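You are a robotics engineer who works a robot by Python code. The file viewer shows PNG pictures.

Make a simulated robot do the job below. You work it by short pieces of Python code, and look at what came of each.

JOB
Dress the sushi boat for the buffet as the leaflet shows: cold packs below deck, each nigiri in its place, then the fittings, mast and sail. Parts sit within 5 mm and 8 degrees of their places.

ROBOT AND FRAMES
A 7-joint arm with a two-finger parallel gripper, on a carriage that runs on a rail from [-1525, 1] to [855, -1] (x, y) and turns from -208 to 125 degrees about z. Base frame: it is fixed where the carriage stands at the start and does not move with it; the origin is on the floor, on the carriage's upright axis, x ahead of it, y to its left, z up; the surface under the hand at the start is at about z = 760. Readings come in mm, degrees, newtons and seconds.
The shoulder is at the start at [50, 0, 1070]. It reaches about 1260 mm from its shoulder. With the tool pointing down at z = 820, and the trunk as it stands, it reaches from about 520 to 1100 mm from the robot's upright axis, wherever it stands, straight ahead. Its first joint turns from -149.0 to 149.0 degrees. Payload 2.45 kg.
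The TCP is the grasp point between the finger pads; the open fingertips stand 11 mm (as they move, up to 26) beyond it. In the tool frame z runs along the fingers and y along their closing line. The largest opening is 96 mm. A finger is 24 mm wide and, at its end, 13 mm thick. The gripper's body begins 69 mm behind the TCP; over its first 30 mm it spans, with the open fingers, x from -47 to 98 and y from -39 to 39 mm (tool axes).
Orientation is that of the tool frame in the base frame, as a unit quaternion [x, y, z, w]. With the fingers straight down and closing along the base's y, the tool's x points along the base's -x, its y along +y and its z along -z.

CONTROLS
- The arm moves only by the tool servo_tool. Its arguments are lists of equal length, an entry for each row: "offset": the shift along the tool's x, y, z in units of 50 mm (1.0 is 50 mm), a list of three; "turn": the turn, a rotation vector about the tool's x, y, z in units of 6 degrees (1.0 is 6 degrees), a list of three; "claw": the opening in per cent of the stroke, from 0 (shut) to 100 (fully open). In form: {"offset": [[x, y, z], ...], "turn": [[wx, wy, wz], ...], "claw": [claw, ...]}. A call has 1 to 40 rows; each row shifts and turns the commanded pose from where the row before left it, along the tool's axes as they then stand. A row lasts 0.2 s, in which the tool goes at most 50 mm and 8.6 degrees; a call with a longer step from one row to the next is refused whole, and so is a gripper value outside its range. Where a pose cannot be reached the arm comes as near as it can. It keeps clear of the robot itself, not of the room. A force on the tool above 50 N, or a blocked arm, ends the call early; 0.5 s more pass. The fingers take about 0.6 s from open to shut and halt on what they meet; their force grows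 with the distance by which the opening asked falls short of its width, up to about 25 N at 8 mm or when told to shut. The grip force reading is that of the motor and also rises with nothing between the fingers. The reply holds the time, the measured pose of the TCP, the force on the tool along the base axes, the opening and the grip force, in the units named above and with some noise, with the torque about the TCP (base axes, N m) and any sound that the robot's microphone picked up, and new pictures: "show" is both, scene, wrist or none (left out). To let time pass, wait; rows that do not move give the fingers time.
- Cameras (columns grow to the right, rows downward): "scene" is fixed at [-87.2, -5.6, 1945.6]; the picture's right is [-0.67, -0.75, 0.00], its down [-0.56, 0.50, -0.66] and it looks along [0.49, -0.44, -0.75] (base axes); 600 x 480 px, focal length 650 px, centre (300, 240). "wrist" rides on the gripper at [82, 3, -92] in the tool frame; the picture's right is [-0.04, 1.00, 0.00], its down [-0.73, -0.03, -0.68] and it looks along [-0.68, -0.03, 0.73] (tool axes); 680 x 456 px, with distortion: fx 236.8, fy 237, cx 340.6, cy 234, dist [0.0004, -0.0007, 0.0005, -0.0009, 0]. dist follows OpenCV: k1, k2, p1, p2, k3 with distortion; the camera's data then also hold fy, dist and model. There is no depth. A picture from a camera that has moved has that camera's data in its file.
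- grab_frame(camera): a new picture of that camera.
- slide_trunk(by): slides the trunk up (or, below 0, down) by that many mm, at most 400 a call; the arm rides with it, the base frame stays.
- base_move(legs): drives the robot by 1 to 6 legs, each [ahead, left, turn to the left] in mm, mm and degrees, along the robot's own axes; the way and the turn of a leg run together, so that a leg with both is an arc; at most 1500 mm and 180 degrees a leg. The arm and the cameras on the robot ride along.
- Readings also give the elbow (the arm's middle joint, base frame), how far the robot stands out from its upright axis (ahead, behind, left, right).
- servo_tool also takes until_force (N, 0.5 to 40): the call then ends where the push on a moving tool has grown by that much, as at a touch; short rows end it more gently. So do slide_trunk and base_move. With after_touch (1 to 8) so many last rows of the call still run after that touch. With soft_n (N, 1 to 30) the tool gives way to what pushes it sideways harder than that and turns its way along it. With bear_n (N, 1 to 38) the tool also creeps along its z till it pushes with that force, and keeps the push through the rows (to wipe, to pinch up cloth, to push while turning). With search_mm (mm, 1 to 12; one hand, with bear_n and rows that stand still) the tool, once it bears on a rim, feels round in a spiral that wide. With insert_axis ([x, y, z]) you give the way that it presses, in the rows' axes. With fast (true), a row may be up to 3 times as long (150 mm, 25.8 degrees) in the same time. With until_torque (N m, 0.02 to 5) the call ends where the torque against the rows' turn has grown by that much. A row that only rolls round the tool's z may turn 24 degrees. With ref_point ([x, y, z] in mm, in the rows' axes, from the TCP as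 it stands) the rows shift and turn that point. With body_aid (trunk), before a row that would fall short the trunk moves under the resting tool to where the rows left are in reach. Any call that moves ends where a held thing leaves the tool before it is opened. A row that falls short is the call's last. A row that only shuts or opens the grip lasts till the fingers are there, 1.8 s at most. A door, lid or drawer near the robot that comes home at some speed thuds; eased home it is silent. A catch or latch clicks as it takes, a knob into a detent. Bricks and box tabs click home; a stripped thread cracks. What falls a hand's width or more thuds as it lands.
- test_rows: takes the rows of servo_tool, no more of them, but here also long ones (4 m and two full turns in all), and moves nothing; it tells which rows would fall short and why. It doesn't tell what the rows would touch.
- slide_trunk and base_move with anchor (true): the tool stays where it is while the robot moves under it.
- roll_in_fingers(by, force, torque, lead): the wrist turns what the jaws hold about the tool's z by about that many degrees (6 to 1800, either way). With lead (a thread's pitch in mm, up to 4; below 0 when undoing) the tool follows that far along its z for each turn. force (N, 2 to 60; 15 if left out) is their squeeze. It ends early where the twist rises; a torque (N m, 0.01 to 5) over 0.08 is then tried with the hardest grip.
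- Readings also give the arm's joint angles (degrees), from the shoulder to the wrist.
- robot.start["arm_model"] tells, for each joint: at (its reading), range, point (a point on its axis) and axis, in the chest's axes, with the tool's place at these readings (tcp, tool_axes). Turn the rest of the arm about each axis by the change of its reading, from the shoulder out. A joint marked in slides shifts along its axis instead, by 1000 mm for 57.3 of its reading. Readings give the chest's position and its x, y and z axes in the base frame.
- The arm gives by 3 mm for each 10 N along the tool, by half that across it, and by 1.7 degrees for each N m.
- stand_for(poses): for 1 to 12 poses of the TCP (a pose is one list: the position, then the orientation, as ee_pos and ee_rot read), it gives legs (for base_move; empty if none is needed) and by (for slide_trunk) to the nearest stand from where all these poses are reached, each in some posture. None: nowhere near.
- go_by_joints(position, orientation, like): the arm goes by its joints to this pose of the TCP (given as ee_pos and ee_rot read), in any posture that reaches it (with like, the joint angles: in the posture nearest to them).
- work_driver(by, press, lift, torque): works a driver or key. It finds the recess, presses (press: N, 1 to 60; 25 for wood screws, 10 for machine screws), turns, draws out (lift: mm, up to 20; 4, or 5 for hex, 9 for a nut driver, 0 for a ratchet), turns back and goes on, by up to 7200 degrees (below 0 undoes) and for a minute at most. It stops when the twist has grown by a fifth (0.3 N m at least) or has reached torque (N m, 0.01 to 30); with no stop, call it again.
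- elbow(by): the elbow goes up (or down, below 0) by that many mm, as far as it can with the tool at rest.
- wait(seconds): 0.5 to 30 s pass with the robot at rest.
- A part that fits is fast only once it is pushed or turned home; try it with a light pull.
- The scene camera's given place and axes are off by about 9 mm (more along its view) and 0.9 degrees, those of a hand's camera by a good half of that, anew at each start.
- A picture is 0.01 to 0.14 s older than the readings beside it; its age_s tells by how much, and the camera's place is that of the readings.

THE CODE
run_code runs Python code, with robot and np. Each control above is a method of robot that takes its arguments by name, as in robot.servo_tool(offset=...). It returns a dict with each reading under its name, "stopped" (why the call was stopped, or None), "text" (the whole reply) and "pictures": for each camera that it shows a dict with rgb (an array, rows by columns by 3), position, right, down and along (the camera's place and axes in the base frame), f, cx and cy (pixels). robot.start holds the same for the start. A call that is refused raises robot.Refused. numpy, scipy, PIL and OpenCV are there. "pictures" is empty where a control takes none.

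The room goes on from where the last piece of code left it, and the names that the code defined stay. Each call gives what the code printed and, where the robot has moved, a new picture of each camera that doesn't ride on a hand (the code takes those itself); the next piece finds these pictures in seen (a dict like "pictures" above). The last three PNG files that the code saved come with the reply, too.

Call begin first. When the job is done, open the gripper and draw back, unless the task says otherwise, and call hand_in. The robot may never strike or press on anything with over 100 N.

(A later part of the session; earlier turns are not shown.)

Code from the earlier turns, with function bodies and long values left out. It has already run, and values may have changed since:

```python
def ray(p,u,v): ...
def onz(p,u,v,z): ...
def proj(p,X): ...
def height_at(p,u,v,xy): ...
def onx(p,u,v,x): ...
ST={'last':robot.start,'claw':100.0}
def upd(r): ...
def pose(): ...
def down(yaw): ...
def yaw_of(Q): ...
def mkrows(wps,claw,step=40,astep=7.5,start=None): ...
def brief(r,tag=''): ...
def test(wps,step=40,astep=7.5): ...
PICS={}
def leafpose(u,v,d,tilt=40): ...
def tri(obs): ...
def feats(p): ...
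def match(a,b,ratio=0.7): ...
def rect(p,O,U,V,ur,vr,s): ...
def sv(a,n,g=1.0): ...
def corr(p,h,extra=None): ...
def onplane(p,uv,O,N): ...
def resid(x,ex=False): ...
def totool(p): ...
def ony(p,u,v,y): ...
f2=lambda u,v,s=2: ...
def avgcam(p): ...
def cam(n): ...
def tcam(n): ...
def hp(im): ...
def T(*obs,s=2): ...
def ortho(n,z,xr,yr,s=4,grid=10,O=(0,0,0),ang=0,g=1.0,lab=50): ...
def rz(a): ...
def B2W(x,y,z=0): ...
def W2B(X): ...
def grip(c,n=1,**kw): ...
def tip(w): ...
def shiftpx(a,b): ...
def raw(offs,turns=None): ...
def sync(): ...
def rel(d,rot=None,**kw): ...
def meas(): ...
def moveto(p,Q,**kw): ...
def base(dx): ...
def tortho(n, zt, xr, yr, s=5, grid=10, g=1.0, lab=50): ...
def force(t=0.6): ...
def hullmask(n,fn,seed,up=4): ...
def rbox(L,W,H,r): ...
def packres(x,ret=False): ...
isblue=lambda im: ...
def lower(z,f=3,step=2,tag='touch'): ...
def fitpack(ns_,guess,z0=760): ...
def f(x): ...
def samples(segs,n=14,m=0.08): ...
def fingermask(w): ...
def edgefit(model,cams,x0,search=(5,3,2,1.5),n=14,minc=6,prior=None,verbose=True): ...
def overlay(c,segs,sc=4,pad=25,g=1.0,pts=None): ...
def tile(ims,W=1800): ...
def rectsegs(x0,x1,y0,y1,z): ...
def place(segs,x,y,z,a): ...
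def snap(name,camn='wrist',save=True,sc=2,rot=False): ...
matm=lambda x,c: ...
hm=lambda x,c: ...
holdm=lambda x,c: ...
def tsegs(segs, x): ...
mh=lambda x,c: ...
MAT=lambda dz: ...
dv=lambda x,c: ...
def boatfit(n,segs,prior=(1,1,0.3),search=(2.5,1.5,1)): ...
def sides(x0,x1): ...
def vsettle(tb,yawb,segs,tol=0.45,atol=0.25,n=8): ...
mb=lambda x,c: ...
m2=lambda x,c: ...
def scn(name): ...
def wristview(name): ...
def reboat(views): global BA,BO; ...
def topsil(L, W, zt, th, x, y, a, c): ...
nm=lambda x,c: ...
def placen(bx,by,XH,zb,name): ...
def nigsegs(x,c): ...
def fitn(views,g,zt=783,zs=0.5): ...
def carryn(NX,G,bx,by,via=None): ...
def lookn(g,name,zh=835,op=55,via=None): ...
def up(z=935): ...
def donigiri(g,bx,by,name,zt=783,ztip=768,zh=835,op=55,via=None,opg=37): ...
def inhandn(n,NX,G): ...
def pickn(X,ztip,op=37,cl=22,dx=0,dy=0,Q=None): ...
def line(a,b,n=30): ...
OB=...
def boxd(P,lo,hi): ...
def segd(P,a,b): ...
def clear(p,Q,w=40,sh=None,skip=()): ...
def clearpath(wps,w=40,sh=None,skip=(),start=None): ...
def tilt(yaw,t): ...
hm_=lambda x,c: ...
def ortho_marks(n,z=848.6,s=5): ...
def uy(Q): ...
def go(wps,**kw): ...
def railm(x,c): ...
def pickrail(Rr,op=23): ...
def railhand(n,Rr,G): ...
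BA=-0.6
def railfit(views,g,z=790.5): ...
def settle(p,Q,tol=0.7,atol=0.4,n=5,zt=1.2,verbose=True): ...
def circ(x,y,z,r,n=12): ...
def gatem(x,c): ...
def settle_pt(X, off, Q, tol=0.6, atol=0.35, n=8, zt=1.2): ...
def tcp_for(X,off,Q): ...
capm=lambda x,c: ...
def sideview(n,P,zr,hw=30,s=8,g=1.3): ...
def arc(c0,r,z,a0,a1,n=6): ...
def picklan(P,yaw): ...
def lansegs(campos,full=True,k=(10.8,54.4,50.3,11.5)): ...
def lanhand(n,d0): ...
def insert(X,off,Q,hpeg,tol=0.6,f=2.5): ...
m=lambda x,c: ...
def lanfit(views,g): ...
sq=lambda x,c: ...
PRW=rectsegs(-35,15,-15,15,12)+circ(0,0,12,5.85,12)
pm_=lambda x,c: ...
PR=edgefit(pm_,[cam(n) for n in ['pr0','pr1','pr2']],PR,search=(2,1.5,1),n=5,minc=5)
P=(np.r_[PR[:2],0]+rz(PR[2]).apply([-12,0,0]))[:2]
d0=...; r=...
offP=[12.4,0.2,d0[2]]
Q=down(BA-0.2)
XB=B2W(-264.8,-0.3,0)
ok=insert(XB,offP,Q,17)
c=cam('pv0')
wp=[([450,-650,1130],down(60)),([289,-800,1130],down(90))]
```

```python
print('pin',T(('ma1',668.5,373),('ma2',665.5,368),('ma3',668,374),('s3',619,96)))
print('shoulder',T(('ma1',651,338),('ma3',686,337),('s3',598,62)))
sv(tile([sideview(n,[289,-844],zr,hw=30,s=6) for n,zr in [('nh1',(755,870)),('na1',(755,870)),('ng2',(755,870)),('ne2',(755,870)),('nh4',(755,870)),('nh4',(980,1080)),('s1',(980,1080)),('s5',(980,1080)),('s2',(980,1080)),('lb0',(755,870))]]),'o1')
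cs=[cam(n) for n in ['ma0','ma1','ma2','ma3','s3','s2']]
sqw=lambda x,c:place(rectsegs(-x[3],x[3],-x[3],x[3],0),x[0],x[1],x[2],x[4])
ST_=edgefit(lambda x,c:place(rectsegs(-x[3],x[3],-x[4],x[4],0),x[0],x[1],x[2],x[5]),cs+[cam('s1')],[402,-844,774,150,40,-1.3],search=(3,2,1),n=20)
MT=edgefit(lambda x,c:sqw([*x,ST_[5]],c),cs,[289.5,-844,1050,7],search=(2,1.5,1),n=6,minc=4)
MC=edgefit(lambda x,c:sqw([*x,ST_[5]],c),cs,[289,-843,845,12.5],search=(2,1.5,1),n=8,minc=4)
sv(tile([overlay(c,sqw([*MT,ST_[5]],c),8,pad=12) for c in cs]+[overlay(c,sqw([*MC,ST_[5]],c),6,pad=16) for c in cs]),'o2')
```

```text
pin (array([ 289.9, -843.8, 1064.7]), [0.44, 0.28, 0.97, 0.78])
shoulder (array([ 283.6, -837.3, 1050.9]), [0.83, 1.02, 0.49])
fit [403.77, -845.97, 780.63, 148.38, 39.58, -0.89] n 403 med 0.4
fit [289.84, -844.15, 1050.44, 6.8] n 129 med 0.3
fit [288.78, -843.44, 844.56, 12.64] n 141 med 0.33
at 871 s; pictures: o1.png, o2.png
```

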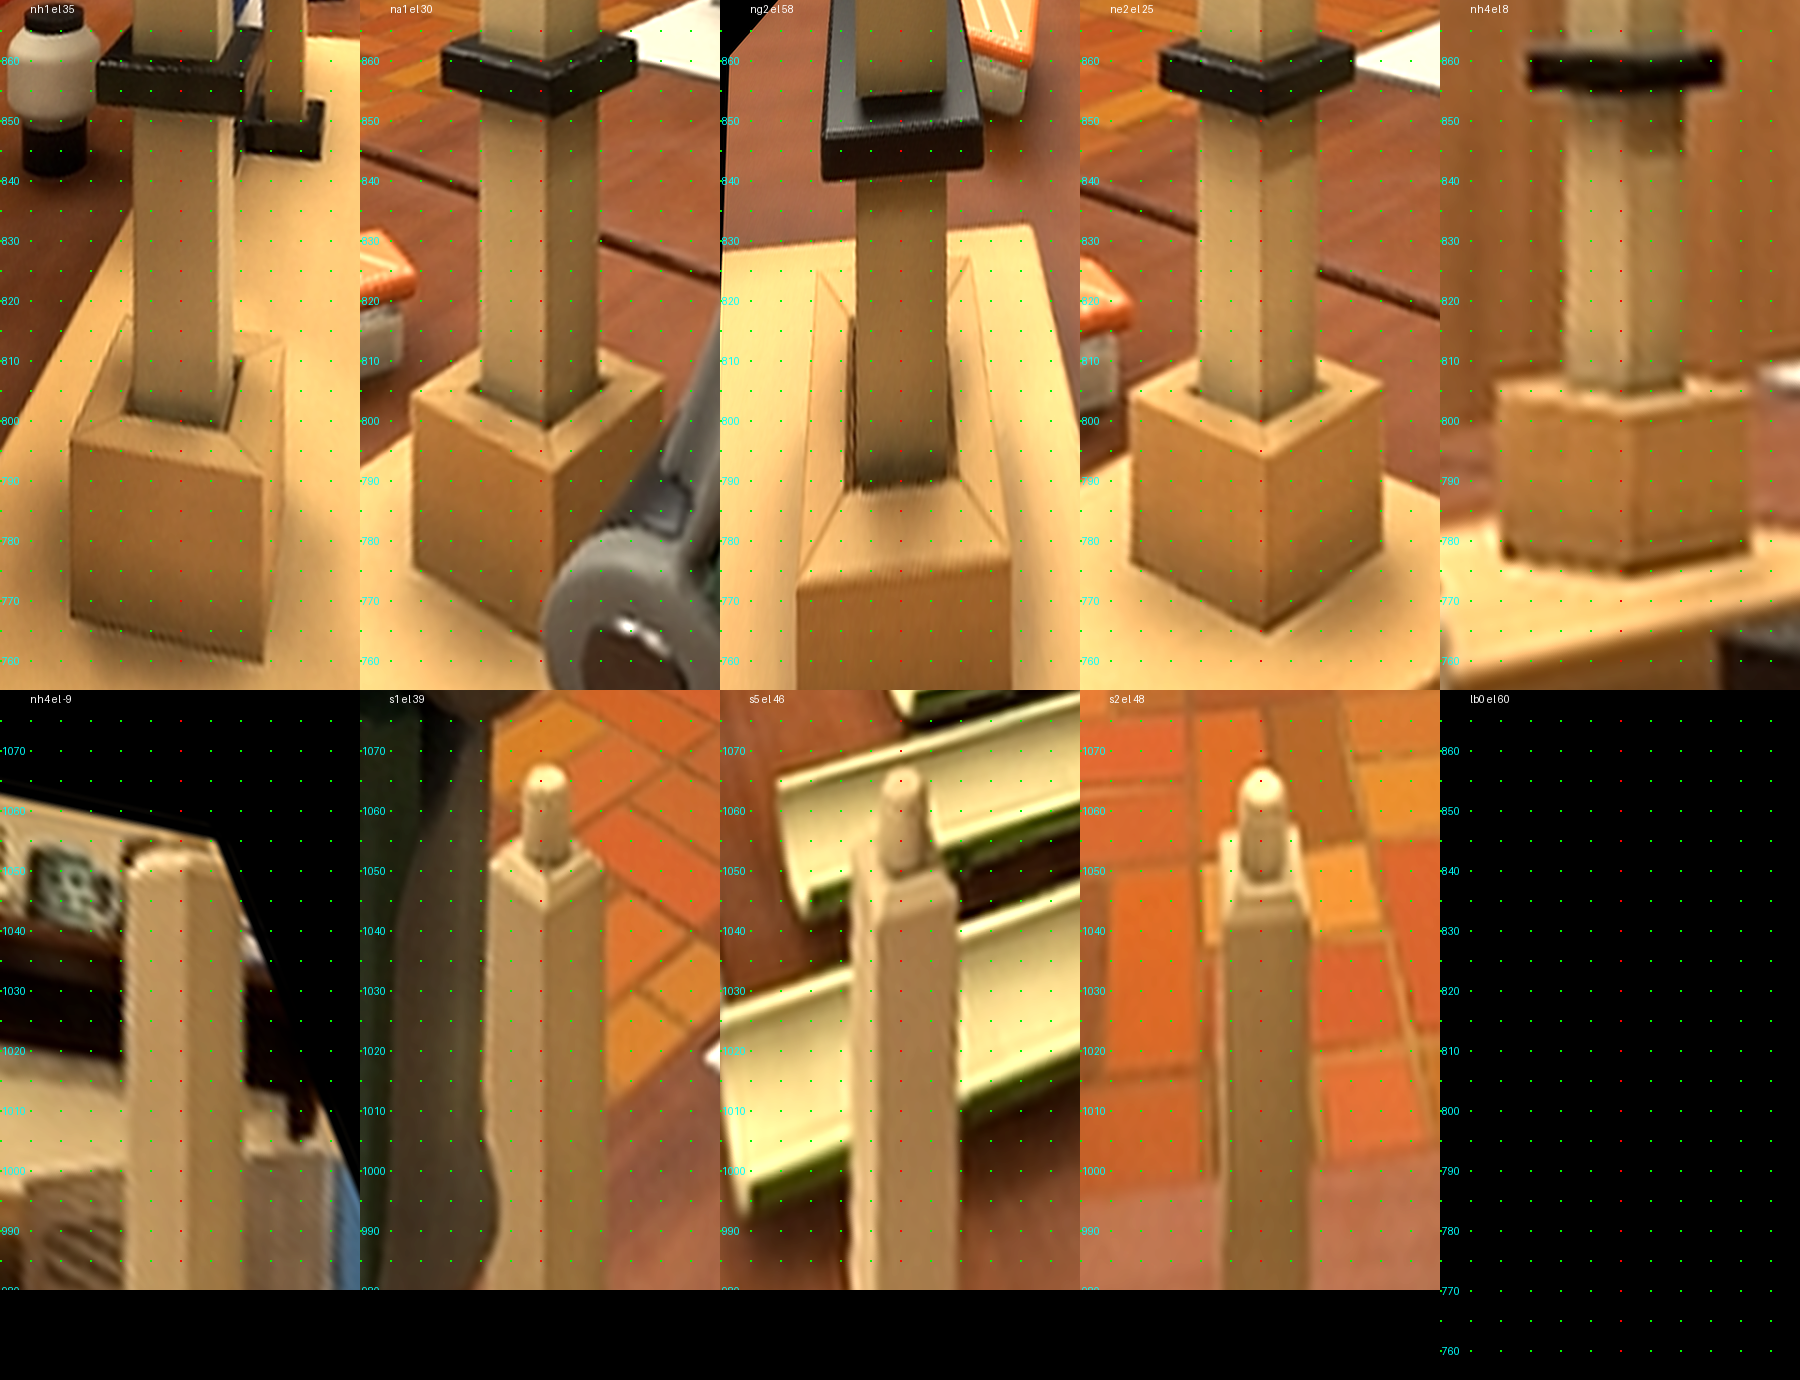

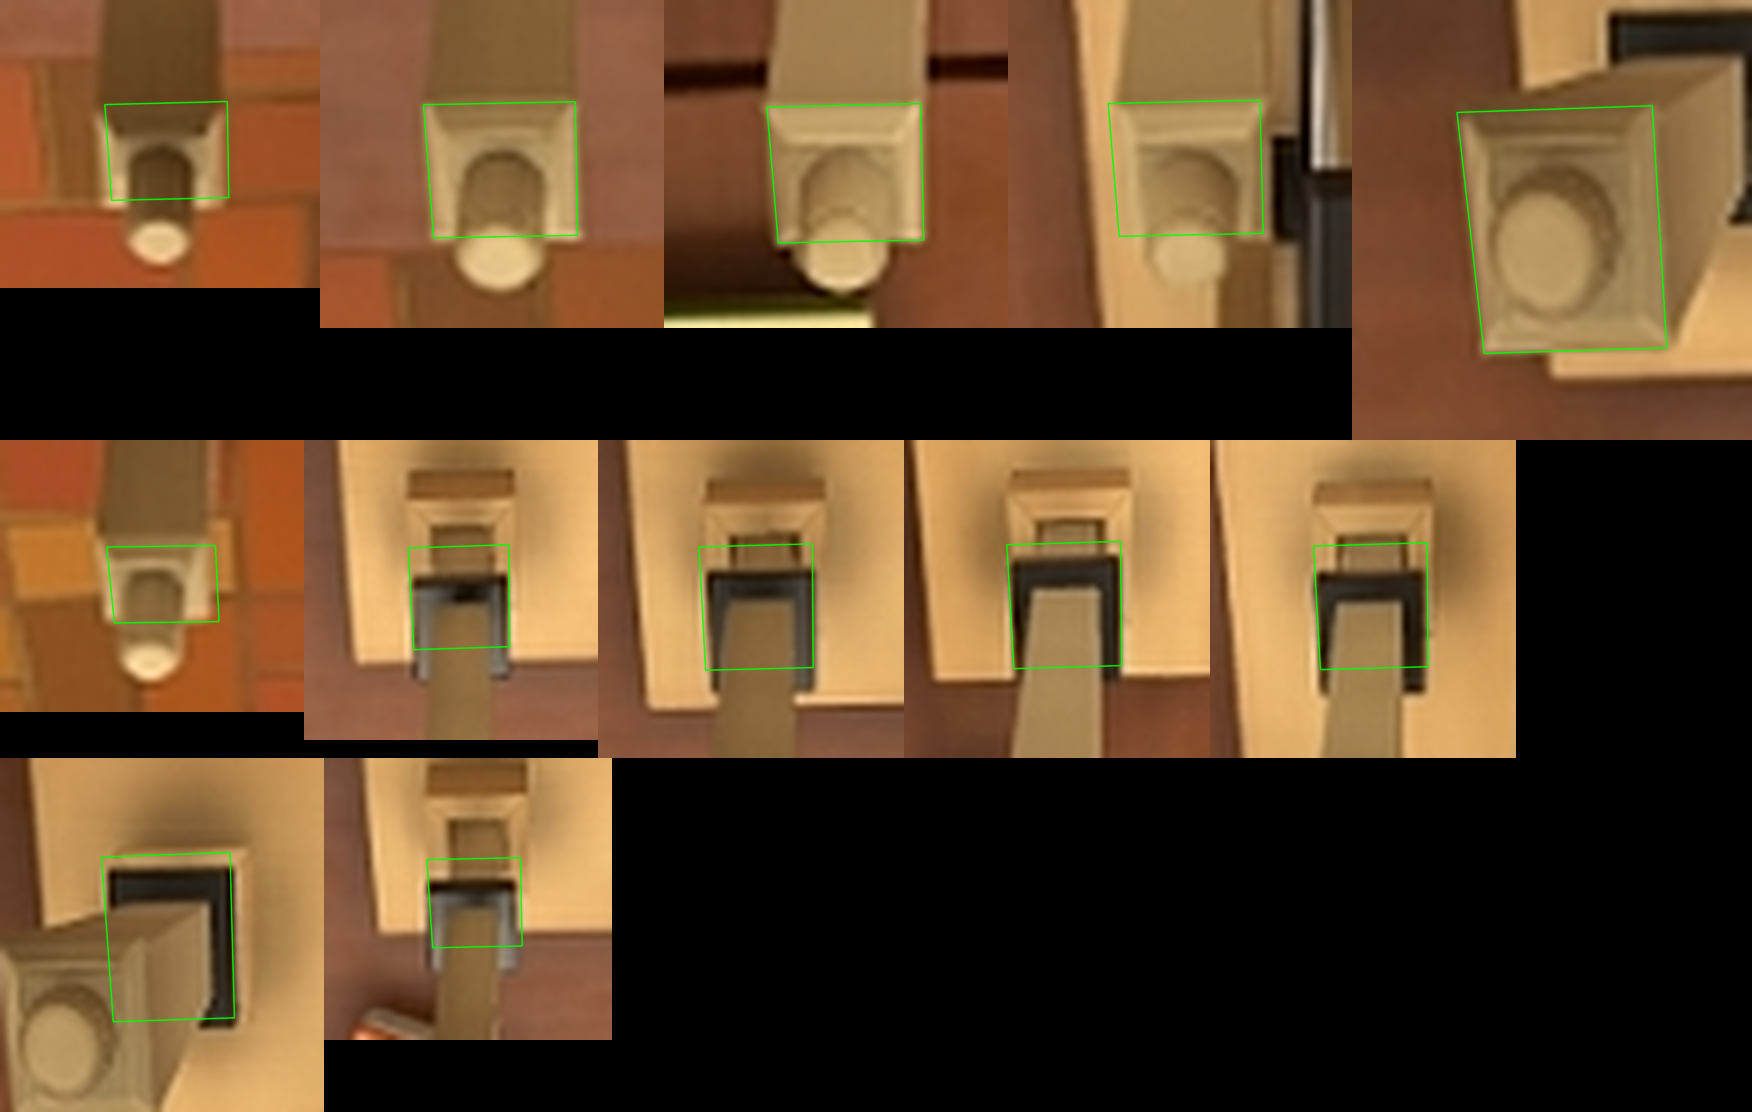

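```python
PM=np.array([289.8,-844.0]); Q=down(89.1)
go([([*PM,1110],Q)],claw=32,quiet=True); settle([*PM,1100],Q,n=3,tol=0.7)
r=go([([*PM,1040],Q)],step=5,until_force=2.5,quiet=True)
if not r['stopped']:
    settle([*PM,1040],Q,n=6,tol=0.6,atol=0.25,zt=2); snap('mp0',save=False)
    r=grip(11); r=grip(0); brief(r,'grip'); G=meas(); snap('mp1',save=False); print(force())
    r=rel([0,0,45],step=2.5,until_force=5); print(force()); snap('mp2')
    d0=G[1].inv().apply(np.r_[PM,777]-G[0])*[1,-1,-1]; print(d0)
    def masthand(n):
        c=tcam(n); c['w']=200
        sg=[[[12,-11,78.3],[12,11,78.3]],[[-11,-12,84.5],[11,-12,84.5]],[[-11,12,84.5],[11,12,84.5]],[[7,-6,85],[7,6,85]]]+[[[7,s*7,100],[7,s*7,215]] for s in(-1,1)]
        def m(x,c,sg=sg):
            s=np.array(sg,float); t=1-s[...,2:3]/263.; s=s+np.concatenate([t*x[0]+(1-t)*x[2],t*x[1]+(1-t)*x[3],0*t+d0[2]],-1); return s*[1,-1,-1]
        X=edgefit(m,[c],[d0[0],d0[1],d0[0],0],search=(2,1.5,1),n=8,minc=4,prior=[3,3,0.3,0.3])
        return X,overlay(c,m(X,c,sg+rectsegs(-7,7,-7,7,0)),7,pad=14,g=1.3)
    sv(tile([masthand(n)[1] for n in ['mp0','mp1','mp2']]),'o1')
```

```text
settled 3 [ 290.1 -843.9 1099.8] err [-0.3 -0.1  0.2] [0.06, 0.01, -0.14]
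settled 0 [ 289.7 -843.7 1040.3] err [ 0.1 -0.3 -0.3] [0.04, -0.01, -0.16]
grip t 879.8 pos [ 290.1 -843.7 1040.9] yaw 89.3 z [   0.    0. -100.] F [0.4, -0.3, -1.1] w 14.1 gf 24.7 J [104.8, 93.7, 11.9, 11.9, 0.0, -93.6, -14.8] stop None []
[-0.   0.1  0.3]
 t 884.4 pos [ 289.3 -844.5 1083.3] yaw 89.3 z [   0.    0. -100.] F [0.1, -0.1, 0.3] w 14.1 gf 24.4 J [104.8, 96.5, 12.1, 12.1, 0.0, -96.5, -14.8] stop None []
[-0.2  0.3  0.1]
[  -0.1   -0.2 -263.3]
fit [-0.73, -0.4, -0.08, -0.12] n 48 med 0.2
fit [-0.81, -0.57, -0.05, 0.13] n 47 med 0.21
fit [-0.73, -0.43, -0.06, 0.17] n 48 med 0.21
at 885 s; pictures: scene, mp2.png, o1.png
```

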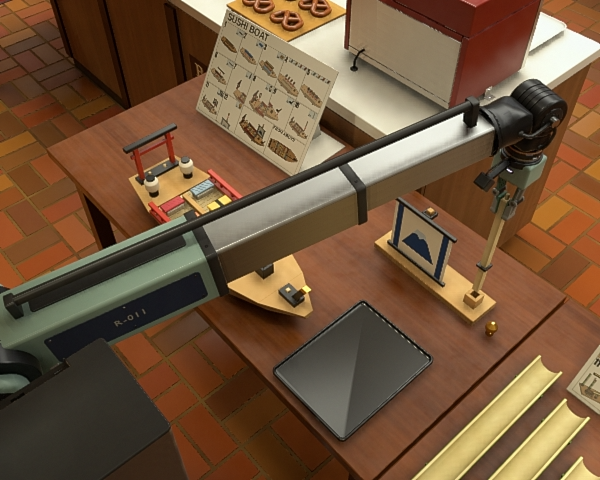

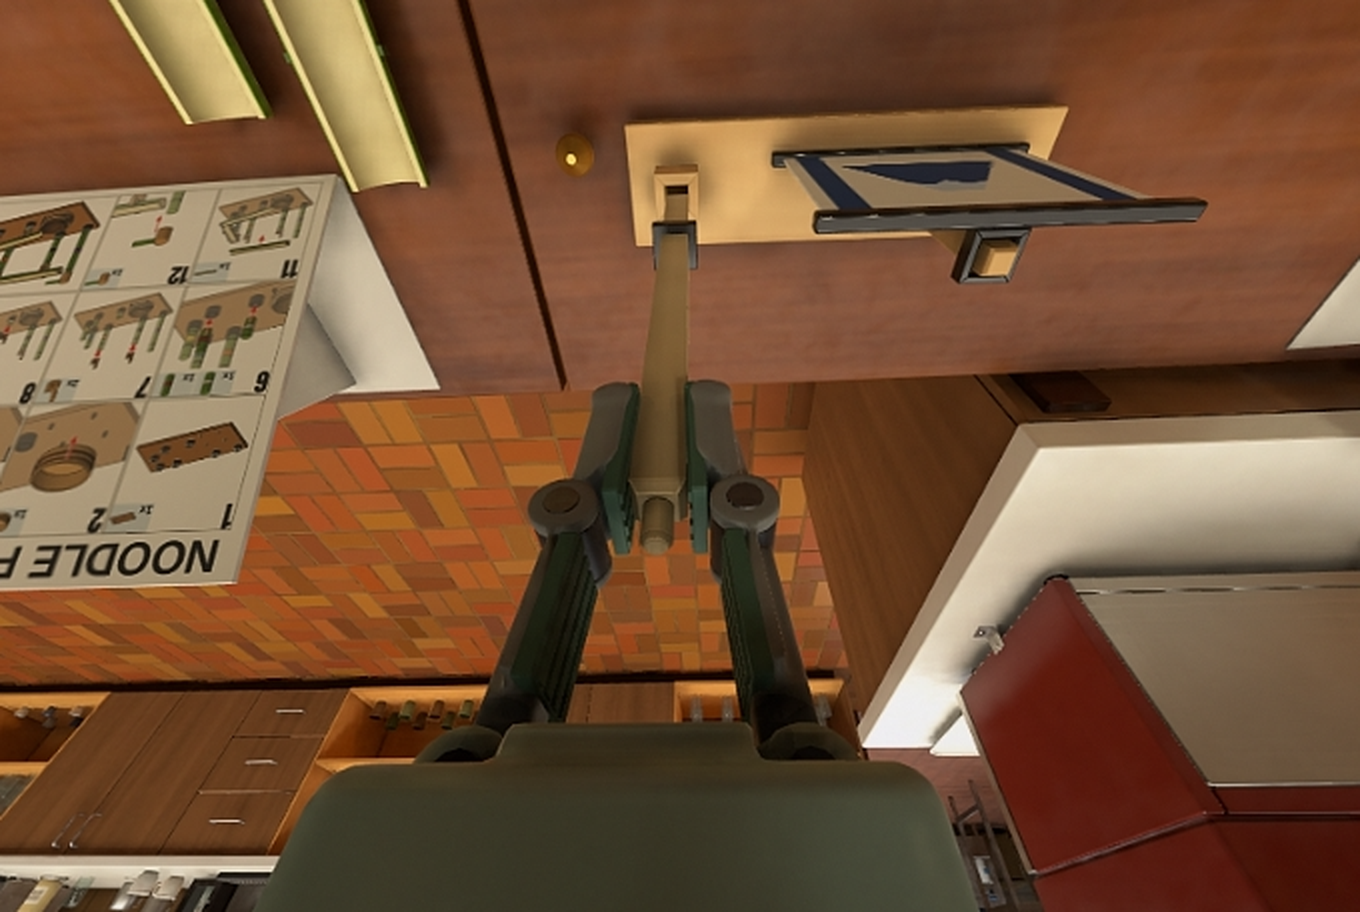

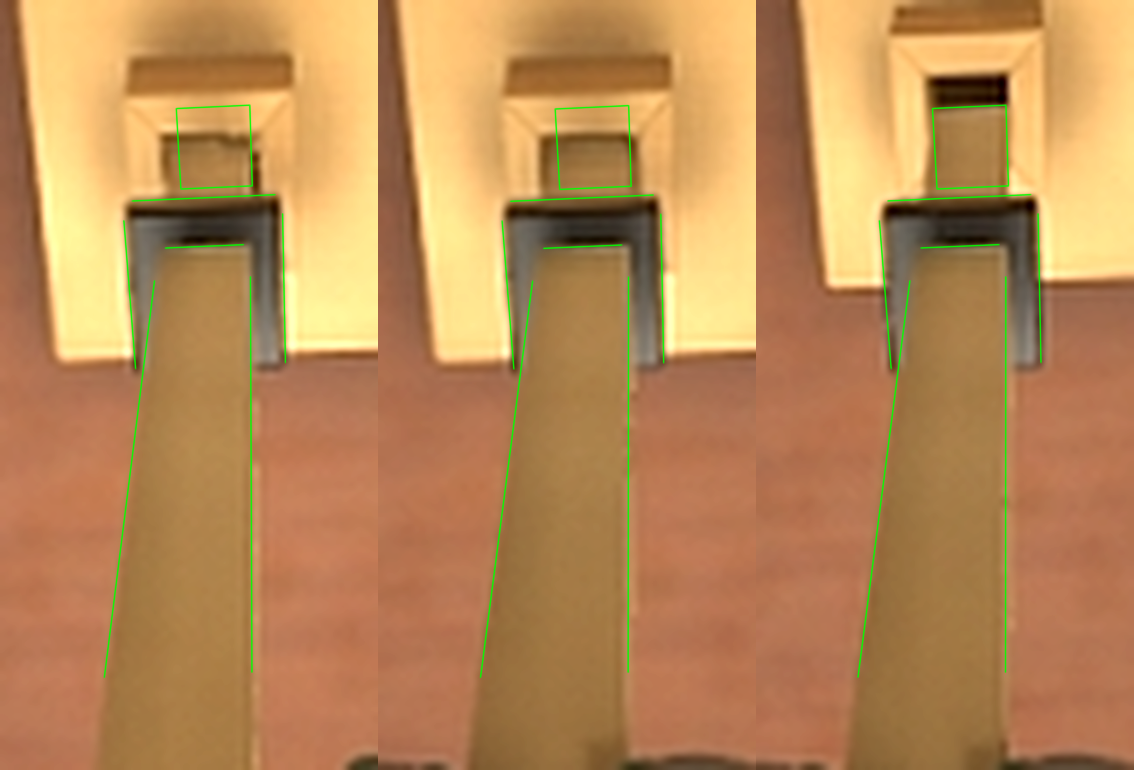

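```python
OB.pop('mast'); offM=np.array([-0.6,-0.3,-263.3]); Q=down(BA+90); XS=B2W(-185.2,-0.1,0)
go([([290,-835,1120],None),([290,-720,1165],None),([620,-660,1165],Q),(tcp_for(XS+[0,0,68],offM,Q),Q)],step=20,quiet=True)
go([(tcp_for(XS+[0,0,42],offM,Q),Q)],step=5,quiet=True,until_force=2.5); settle_pt(XS+[0,0,40],offM,Q,n=4,tol=0.8,atol=0.3)
def socketseen(n):
    c=cam(n); c['w']=200
    sg=[[[-13,14.88,0],[13,14.88,0]]]*2+[[[s*14.88,-8,0],[s*14.88,13,0]] for s in(-1,1)]
    X=edgefit(lambda x,c:place(sg,*(XS+[x[0],x[1],30]),BA),[c],[0,0],search=(2,1.5,1),n=10,minc=4,verbose=False)
    foot=c['tcp']+c['Q'].apply(offM*[1,-1,-1]); e=XS+[X[0],X[1],0]-foot
    return e,overlay(c,np.r_[place(rectsegs(-14.88,14.88,-14.88,14.88,0),*(XS+[X[0],X[1],30]),BA),place(rectsegs(-7,7,-7,7,0),*foot,BA)],8,pad=20,g=1.3),X
snap('mp3'); e,im,X=socketseen('mp3'); print(e,X); X2,im2=masthand('mp3'); sv(tile([im,im2]),'o1')
```

```text
settled pt 3 err [0.7 0.1 0.9] [0.05, 0.04, 0.2]
[  0.8   0.9 -39.1] [0.  0.9]
fit [-0.91, -0.54, -0.05, 0.14] n 47 med 0.2
at 895 s; pictures: scene, mp3.png, o1.png
```

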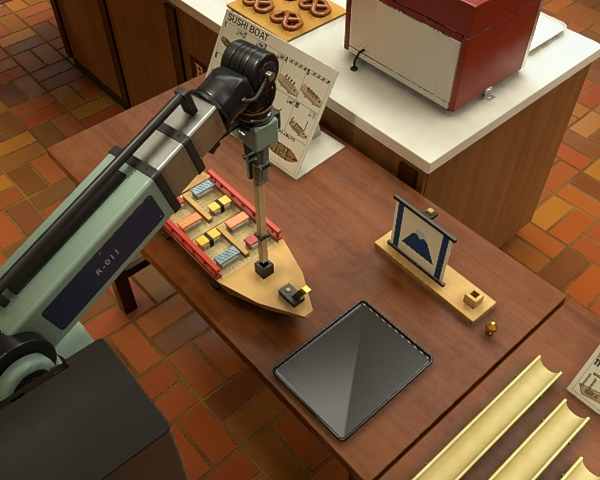

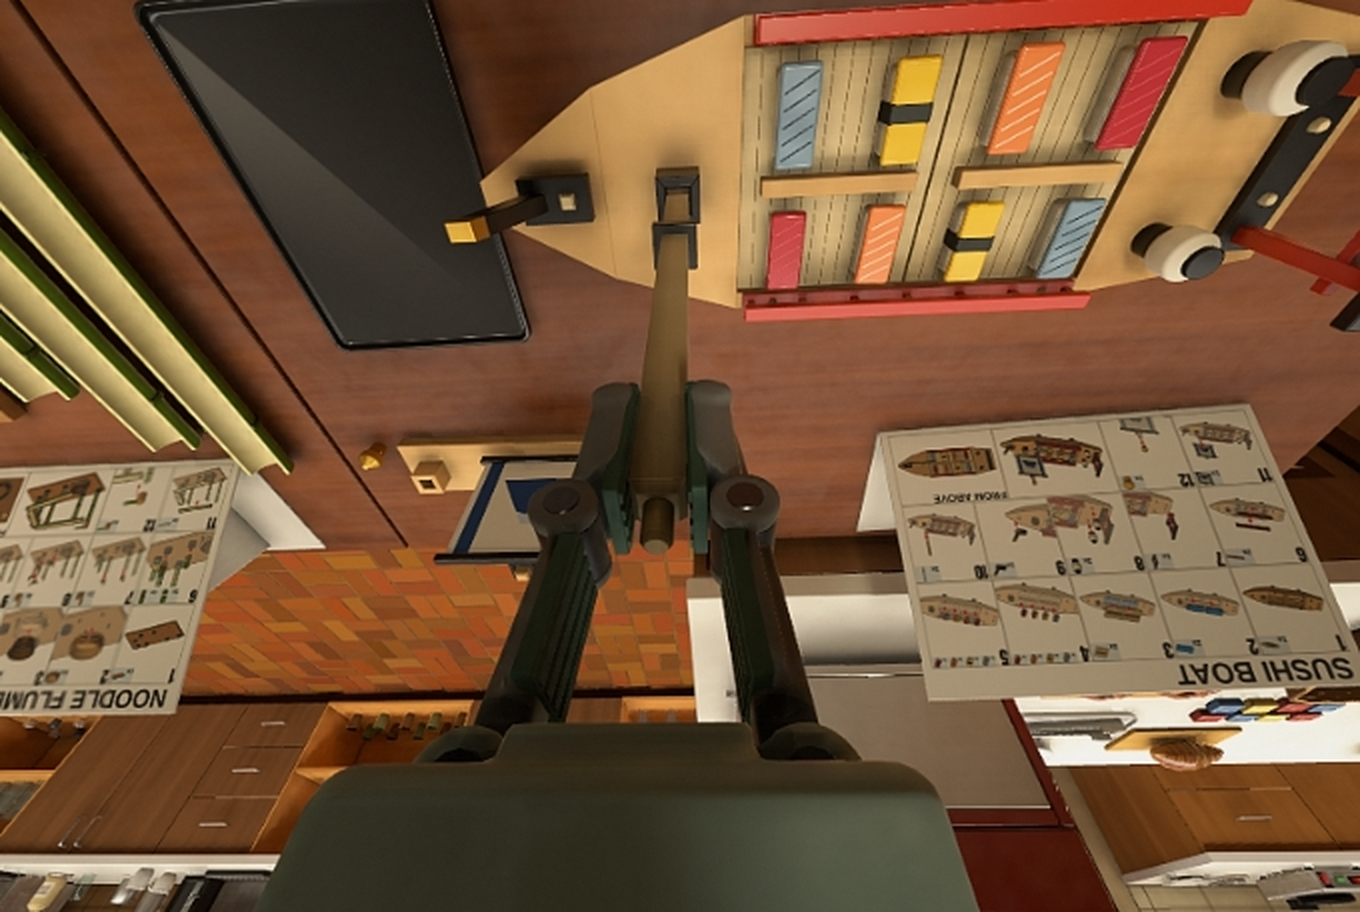

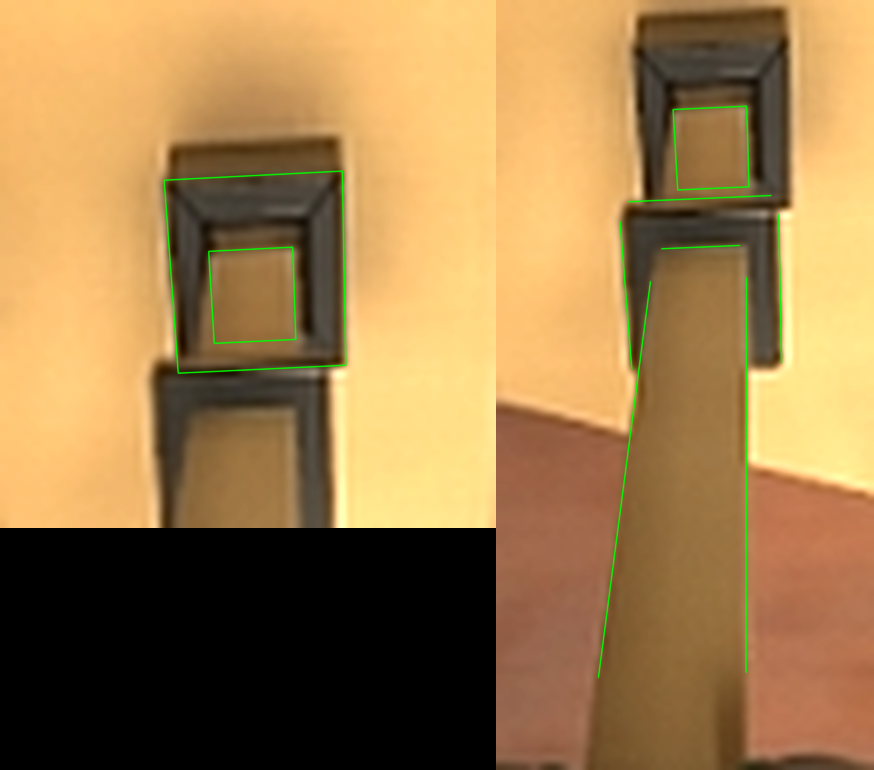

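```python
rel([0.7,0.7,-5.5],quiet=True,step=3)
for i in range(5):
    snap('_v',save=False); e,im,X=socketseen('_v'); print(e,X)
    if np.hypot(e[0],e[1])<0.8: break
    rel([0.6*e[0],0.6*e[1],0],quiet=True)
r=lower(830.5+263.3-4,f=2.5,step=1.2); print('seat at',830.5+263.3,r['moment']); snap('mp4')
```

```text
[  0.2  -1.3 -35.1] [0.2 0.3]
[  0.3  -0.5 -34.6] [0.5 0.2]
touch t 903.7 pos [ 624.8 -531.3 1091.7] yaw 89.7 z [   0.    0. -100.] F [-0.3, -0.5, 0.5] w 14.1 gf 25.1 J [78.6, 101.4, 2.6, 2.6, 0.0, -101.4, 10.8] stop stopped in row 32: the force on the tool changed by as much as was asked; the commanded pose now lies on the row's line, as far along as the tool got []
  lower -> [ 623.6 -531.3 1092.3] F [-0.3 -0.1  0.2] stopped
seat at 1093.8 [0.03, 0.02, 0.0]
at 904 s; pictures: scene, mp4.png
```

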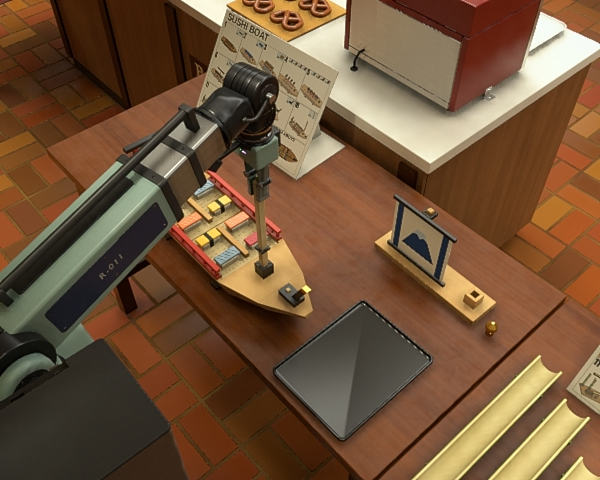

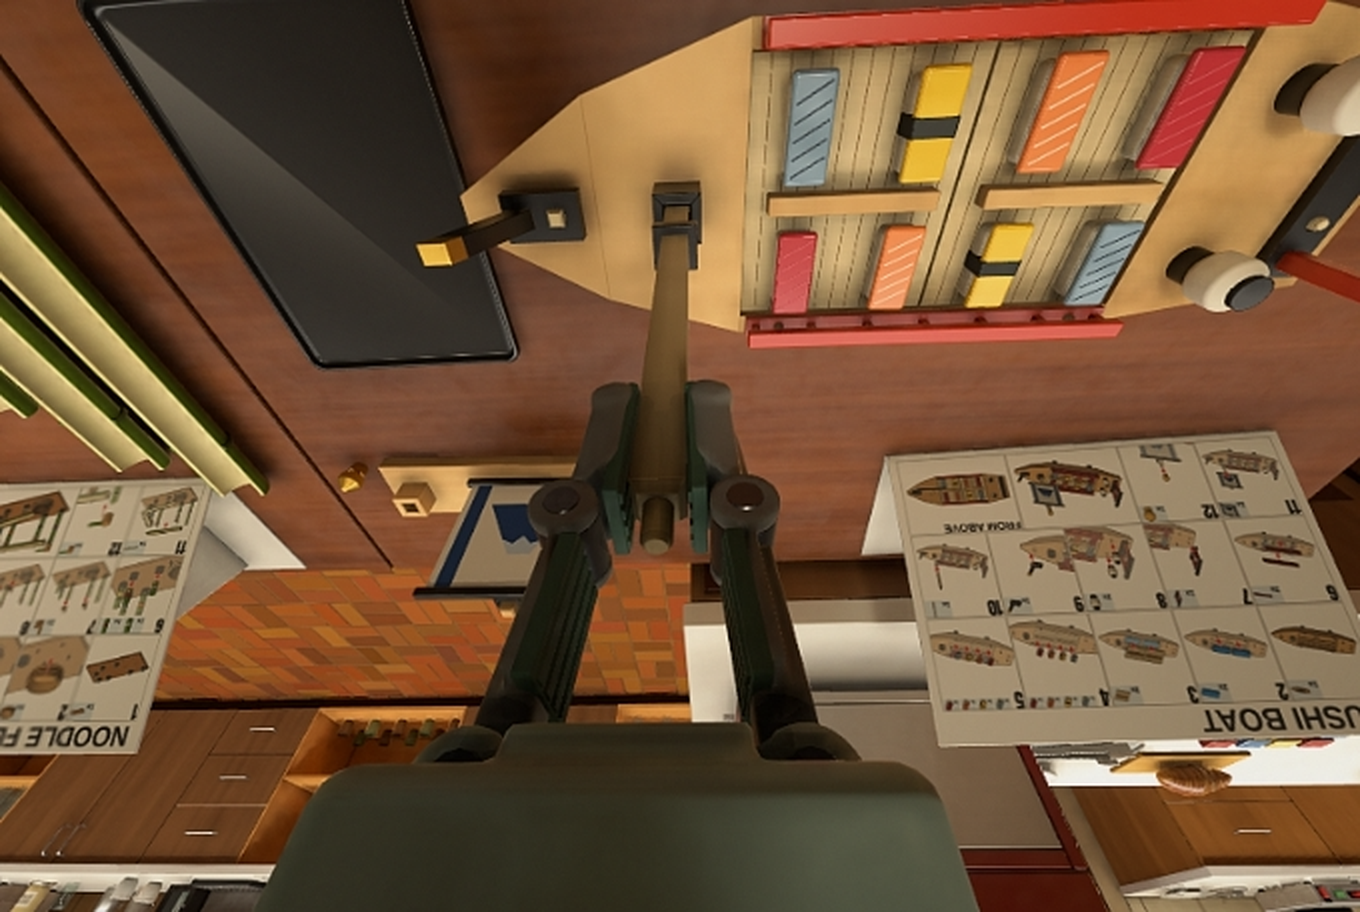

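```python
lower(1086,f=5,step=0.7); print(force())
grip(30,2); rel([0,0,85],step=6,until_force=3,quiet=True); grip(60); snap('mv0',save=False)
go([([XS[0],XS[1],1177],down(0))],quiet=True,step=20); snap('mv1',save=False)
cs=[cam(n) for n in ['mv0','mv1']]
MT=edgefit(lambda x,c:sqw([*x,6.8,BA],c),cs,[XS[0],XS[1],1102.5],search=(2.5,1.5,1),n=6,minc=4); print(W2B(MT))
sv(tile([overlay(c,sqw([*MT,6.8,BA],c),8,pad=12) for c in cs]),'o1')
OB['mast']=(line(XS,XS+[0,0,287],60),11.)
go([([600,-620,1180],down(0))],quiet=True)
base(-470)
print(ST['last']['text'])
```

```text
touch t 905.5 pos [ 622.4 -531.3 1091.8] yaw 89.7 z [   0.1    0.1 -100. ] F [0.8, 0.4, 1.2] w 14.1 gf 25.1 J [78.8, 101.4, 2.6, 2.6, 0.1, -101.4, 10.7] stop stopped in row 4: the force on the tool changed by as much as was asked; the commanded pose now lies on the row's line, as far along as the tool got []
  lower -> [ 623.1 -531.2 1092.4] F [ 0.4 -0.1  0.4] stopped
[-0.1 -0.   0.1]
fit [624.83, -532.09, 1105.34] n 43 med 0.19
[-184.2    0.1  274.8]
base [7.4, 2.3, -0.8] t 919.5 pos [ 140.8 -620.  1182.2] yaw 0.5 z [   0.    0. -100.] F [-0.2, -0.1, 0.7] w 58.0 gf 0.2 J [82.0, 107.6, 5.6, 5.6, 0.0, -107.6, 97.0] stop None []
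time: 919.5
ee_pos: [140.8, -620.0, 1182.2]
ee_rot: [1.0, 0.004, 0.0, 0.0]
force: [-0.2, -0.1, 0.7]
moment: [0.01, 0.0, -0.03]
grip_width: 58.0
gripper_force: 0.2
joint angles: [82.0, 107.6, 5.6, 5.6, 0.0, -107.6, 97.0]
elbow: [128.1, -528.0, 1366.1]
trunk travel left (down, up): [-706.0, 4.0]
robot x, y, heading: [7.4, 2.3, -0.8]
stands out: [1056.0, 1746.0, 261.0, 669.0]
chest position: [11.2, -0.1, 1201.1]
chest axes: [[1.0, -0.0095, 0.0], [0.0095, 1.0, -0.0002], [0.0, 0.0002, 1.0]]
at 920 s; pictures: scene, o1.png
```

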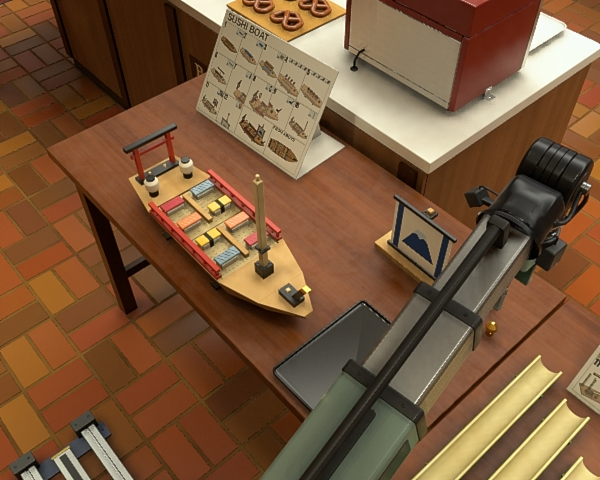

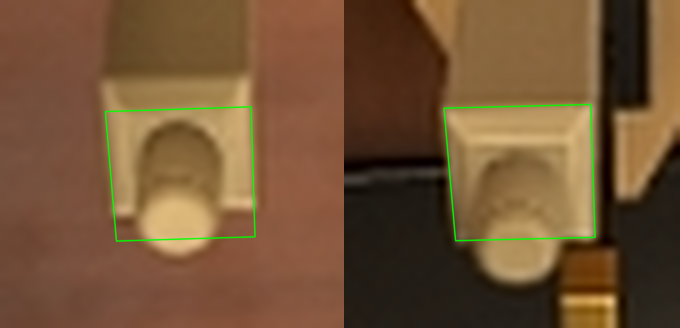

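```python
import inspect
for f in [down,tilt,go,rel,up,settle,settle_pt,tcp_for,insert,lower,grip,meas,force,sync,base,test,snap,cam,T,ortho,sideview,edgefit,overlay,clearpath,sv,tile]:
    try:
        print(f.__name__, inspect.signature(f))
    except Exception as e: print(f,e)
print(meas())
r=robot.grab_frame(camera='scene')
from PIL import Image
im=Image.fromarray(r['pictures']['scene']['rgb']).resize((1200,960),Image.LANCZOS); im.save('scene.png')
snap('s0')
print(list(PICS.keys()))
print(OB)
```

```text
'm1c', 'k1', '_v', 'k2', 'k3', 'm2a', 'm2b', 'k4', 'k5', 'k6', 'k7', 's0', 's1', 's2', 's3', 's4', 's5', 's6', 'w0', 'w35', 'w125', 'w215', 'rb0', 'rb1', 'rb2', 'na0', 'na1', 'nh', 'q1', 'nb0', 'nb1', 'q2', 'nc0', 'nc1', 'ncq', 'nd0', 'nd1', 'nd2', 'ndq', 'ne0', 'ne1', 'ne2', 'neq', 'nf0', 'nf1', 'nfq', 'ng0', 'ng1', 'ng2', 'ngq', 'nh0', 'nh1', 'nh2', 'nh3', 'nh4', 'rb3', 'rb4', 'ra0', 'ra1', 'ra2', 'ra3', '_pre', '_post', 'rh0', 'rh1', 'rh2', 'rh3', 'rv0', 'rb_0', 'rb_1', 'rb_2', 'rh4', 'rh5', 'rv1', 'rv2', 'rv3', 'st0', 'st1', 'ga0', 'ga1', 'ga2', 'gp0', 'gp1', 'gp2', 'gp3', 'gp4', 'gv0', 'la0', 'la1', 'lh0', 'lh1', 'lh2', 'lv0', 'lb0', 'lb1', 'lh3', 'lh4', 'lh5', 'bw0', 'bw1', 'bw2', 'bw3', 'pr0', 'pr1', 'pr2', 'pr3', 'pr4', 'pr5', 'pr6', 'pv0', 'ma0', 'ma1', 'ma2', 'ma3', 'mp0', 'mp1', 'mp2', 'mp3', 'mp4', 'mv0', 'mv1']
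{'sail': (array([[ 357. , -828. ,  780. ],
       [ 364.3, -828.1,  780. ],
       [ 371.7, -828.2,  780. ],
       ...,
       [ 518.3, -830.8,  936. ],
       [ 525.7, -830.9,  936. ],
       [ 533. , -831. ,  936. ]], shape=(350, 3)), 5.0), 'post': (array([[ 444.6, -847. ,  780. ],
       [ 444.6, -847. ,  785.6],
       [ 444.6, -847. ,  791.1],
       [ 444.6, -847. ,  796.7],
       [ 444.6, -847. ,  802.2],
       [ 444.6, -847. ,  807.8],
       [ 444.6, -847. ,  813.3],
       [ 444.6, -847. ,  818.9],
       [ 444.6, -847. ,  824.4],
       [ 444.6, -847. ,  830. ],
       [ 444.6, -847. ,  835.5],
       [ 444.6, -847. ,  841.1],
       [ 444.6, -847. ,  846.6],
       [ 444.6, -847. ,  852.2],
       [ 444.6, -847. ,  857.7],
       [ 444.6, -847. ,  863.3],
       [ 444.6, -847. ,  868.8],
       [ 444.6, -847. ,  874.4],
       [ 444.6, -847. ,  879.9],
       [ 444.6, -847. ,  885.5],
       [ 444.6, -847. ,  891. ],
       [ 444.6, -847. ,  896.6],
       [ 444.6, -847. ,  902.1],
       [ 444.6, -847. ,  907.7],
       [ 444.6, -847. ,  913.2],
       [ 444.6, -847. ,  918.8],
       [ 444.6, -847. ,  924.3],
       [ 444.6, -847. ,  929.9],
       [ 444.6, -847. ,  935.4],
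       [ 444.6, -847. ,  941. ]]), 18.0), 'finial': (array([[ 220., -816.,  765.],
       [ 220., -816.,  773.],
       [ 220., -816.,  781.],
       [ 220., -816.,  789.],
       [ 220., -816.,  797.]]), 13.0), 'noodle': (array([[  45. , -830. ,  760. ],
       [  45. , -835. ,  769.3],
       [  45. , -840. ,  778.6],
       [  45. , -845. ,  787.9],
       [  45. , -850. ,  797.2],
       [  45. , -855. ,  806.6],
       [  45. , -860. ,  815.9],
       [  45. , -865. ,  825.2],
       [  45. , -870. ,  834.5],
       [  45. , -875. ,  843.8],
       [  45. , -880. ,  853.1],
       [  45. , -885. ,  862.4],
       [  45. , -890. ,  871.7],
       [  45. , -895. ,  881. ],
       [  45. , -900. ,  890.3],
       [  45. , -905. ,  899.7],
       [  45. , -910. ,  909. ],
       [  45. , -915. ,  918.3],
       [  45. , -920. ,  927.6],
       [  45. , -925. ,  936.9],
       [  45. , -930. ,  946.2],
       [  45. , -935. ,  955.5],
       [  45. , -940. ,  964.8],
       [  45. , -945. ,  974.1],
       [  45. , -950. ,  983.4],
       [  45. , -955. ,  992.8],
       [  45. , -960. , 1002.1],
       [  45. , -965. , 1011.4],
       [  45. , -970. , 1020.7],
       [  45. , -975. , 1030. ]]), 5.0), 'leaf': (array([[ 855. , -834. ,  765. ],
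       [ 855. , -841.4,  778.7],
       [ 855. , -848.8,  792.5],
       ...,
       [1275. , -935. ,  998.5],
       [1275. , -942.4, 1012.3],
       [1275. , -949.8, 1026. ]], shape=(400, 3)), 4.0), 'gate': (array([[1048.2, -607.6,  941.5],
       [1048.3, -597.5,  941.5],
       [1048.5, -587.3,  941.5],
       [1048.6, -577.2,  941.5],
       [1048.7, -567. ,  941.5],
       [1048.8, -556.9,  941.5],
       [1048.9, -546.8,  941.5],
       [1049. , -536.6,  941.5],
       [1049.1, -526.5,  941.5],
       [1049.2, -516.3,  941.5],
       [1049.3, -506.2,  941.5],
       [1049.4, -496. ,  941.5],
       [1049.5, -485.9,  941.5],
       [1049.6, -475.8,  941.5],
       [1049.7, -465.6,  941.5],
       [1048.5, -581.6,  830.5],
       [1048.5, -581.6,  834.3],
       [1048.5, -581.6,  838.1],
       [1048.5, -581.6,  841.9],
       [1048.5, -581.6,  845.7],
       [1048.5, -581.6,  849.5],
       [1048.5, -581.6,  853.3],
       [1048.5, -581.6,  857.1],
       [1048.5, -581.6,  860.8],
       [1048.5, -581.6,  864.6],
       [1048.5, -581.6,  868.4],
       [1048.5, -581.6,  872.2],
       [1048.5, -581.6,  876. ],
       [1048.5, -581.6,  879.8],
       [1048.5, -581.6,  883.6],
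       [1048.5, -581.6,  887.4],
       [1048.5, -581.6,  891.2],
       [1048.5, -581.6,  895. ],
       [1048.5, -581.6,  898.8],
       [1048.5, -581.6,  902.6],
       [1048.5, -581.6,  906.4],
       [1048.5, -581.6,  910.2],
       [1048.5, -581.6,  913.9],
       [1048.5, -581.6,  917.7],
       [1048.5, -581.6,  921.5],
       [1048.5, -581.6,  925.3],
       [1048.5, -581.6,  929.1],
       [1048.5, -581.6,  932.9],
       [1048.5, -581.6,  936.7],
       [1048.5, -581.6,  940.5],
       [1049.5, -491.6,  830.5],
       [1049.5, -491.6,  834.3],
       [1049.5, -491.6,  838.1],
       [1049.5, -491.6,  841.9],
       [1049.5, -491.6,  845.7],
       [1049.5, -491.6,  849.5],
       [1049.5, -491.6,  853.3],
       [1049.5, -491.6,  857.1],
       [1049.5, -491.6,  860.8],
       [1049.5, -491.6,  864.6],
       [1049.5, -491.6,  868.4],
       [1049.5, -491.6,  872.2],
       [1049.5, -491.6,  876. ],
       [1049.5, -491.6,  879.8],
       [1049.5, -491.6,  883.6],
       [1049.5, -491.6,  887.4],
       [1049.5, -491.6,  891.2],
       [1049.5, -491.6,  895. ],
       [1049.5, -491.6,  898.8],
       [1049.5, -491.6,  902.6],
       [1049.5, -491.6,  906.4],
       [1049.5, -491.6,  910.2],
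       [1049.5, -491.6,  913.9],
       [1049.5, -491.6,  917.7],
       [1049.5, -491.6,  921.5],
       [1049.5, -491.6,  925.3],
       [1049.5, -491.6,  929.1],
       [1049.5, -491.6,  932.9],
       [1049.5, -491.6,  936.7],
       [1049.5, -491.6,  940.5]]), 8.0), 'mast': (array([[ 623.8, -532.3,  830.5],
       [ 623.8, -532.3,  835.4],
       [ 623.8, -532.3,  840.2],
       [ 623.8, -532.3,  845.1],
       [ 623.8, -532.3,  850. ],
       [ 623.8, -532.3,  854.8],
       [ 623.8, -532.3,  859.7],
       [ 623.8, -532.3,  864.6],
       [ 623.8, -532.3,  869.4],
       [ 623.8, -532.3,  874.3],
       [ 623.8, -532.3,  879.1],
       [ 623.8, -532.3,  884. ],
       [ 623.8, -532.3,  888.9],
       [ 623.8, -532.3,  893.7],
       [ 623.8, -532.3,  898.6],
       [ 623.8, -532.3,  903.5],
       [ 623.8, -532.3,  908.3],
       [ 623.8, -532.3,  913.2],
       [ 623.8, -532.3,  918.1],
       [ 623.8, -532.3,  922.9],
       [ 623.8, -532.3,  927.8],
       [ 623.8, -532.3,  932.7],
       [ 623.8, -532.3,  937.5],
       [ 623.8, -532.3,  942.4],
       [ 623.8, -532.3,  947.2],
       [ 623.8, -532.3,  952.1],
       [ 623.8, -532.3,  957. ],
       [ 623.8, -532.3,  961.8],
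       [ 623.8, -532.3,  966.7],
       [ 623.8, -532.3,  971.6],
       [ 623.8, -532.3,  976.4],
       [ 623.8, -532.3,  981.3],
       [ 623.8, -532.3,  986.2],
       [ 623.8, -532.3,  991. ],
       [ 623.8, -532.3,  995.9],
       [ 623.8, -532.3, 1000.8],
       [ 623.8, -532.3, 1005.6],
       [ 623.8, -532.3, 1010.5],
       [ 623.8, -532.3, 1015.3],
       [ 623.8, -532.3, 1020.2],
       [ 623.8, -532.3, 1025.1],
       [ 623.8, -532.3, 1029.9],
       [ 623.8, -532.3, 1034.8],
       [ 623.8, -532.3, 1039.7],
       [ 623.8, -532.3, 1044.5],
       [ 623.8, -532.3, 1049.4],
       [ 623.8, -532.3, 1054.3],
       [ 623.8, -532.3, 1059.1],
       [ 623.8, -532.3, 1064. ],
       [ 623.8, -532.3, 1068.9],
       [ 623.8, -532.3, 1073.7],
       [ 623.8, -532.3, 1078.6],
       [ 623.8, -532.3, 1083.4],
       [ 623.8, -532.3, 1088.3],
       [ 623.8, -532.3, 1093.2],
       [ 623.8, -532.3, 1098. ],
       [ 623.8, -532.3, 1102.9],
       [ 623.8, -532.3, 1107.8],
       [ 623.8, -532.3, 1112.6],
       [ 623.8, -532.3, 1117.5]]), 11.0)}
at 920 s; pictures: scene.png, s0.png
```

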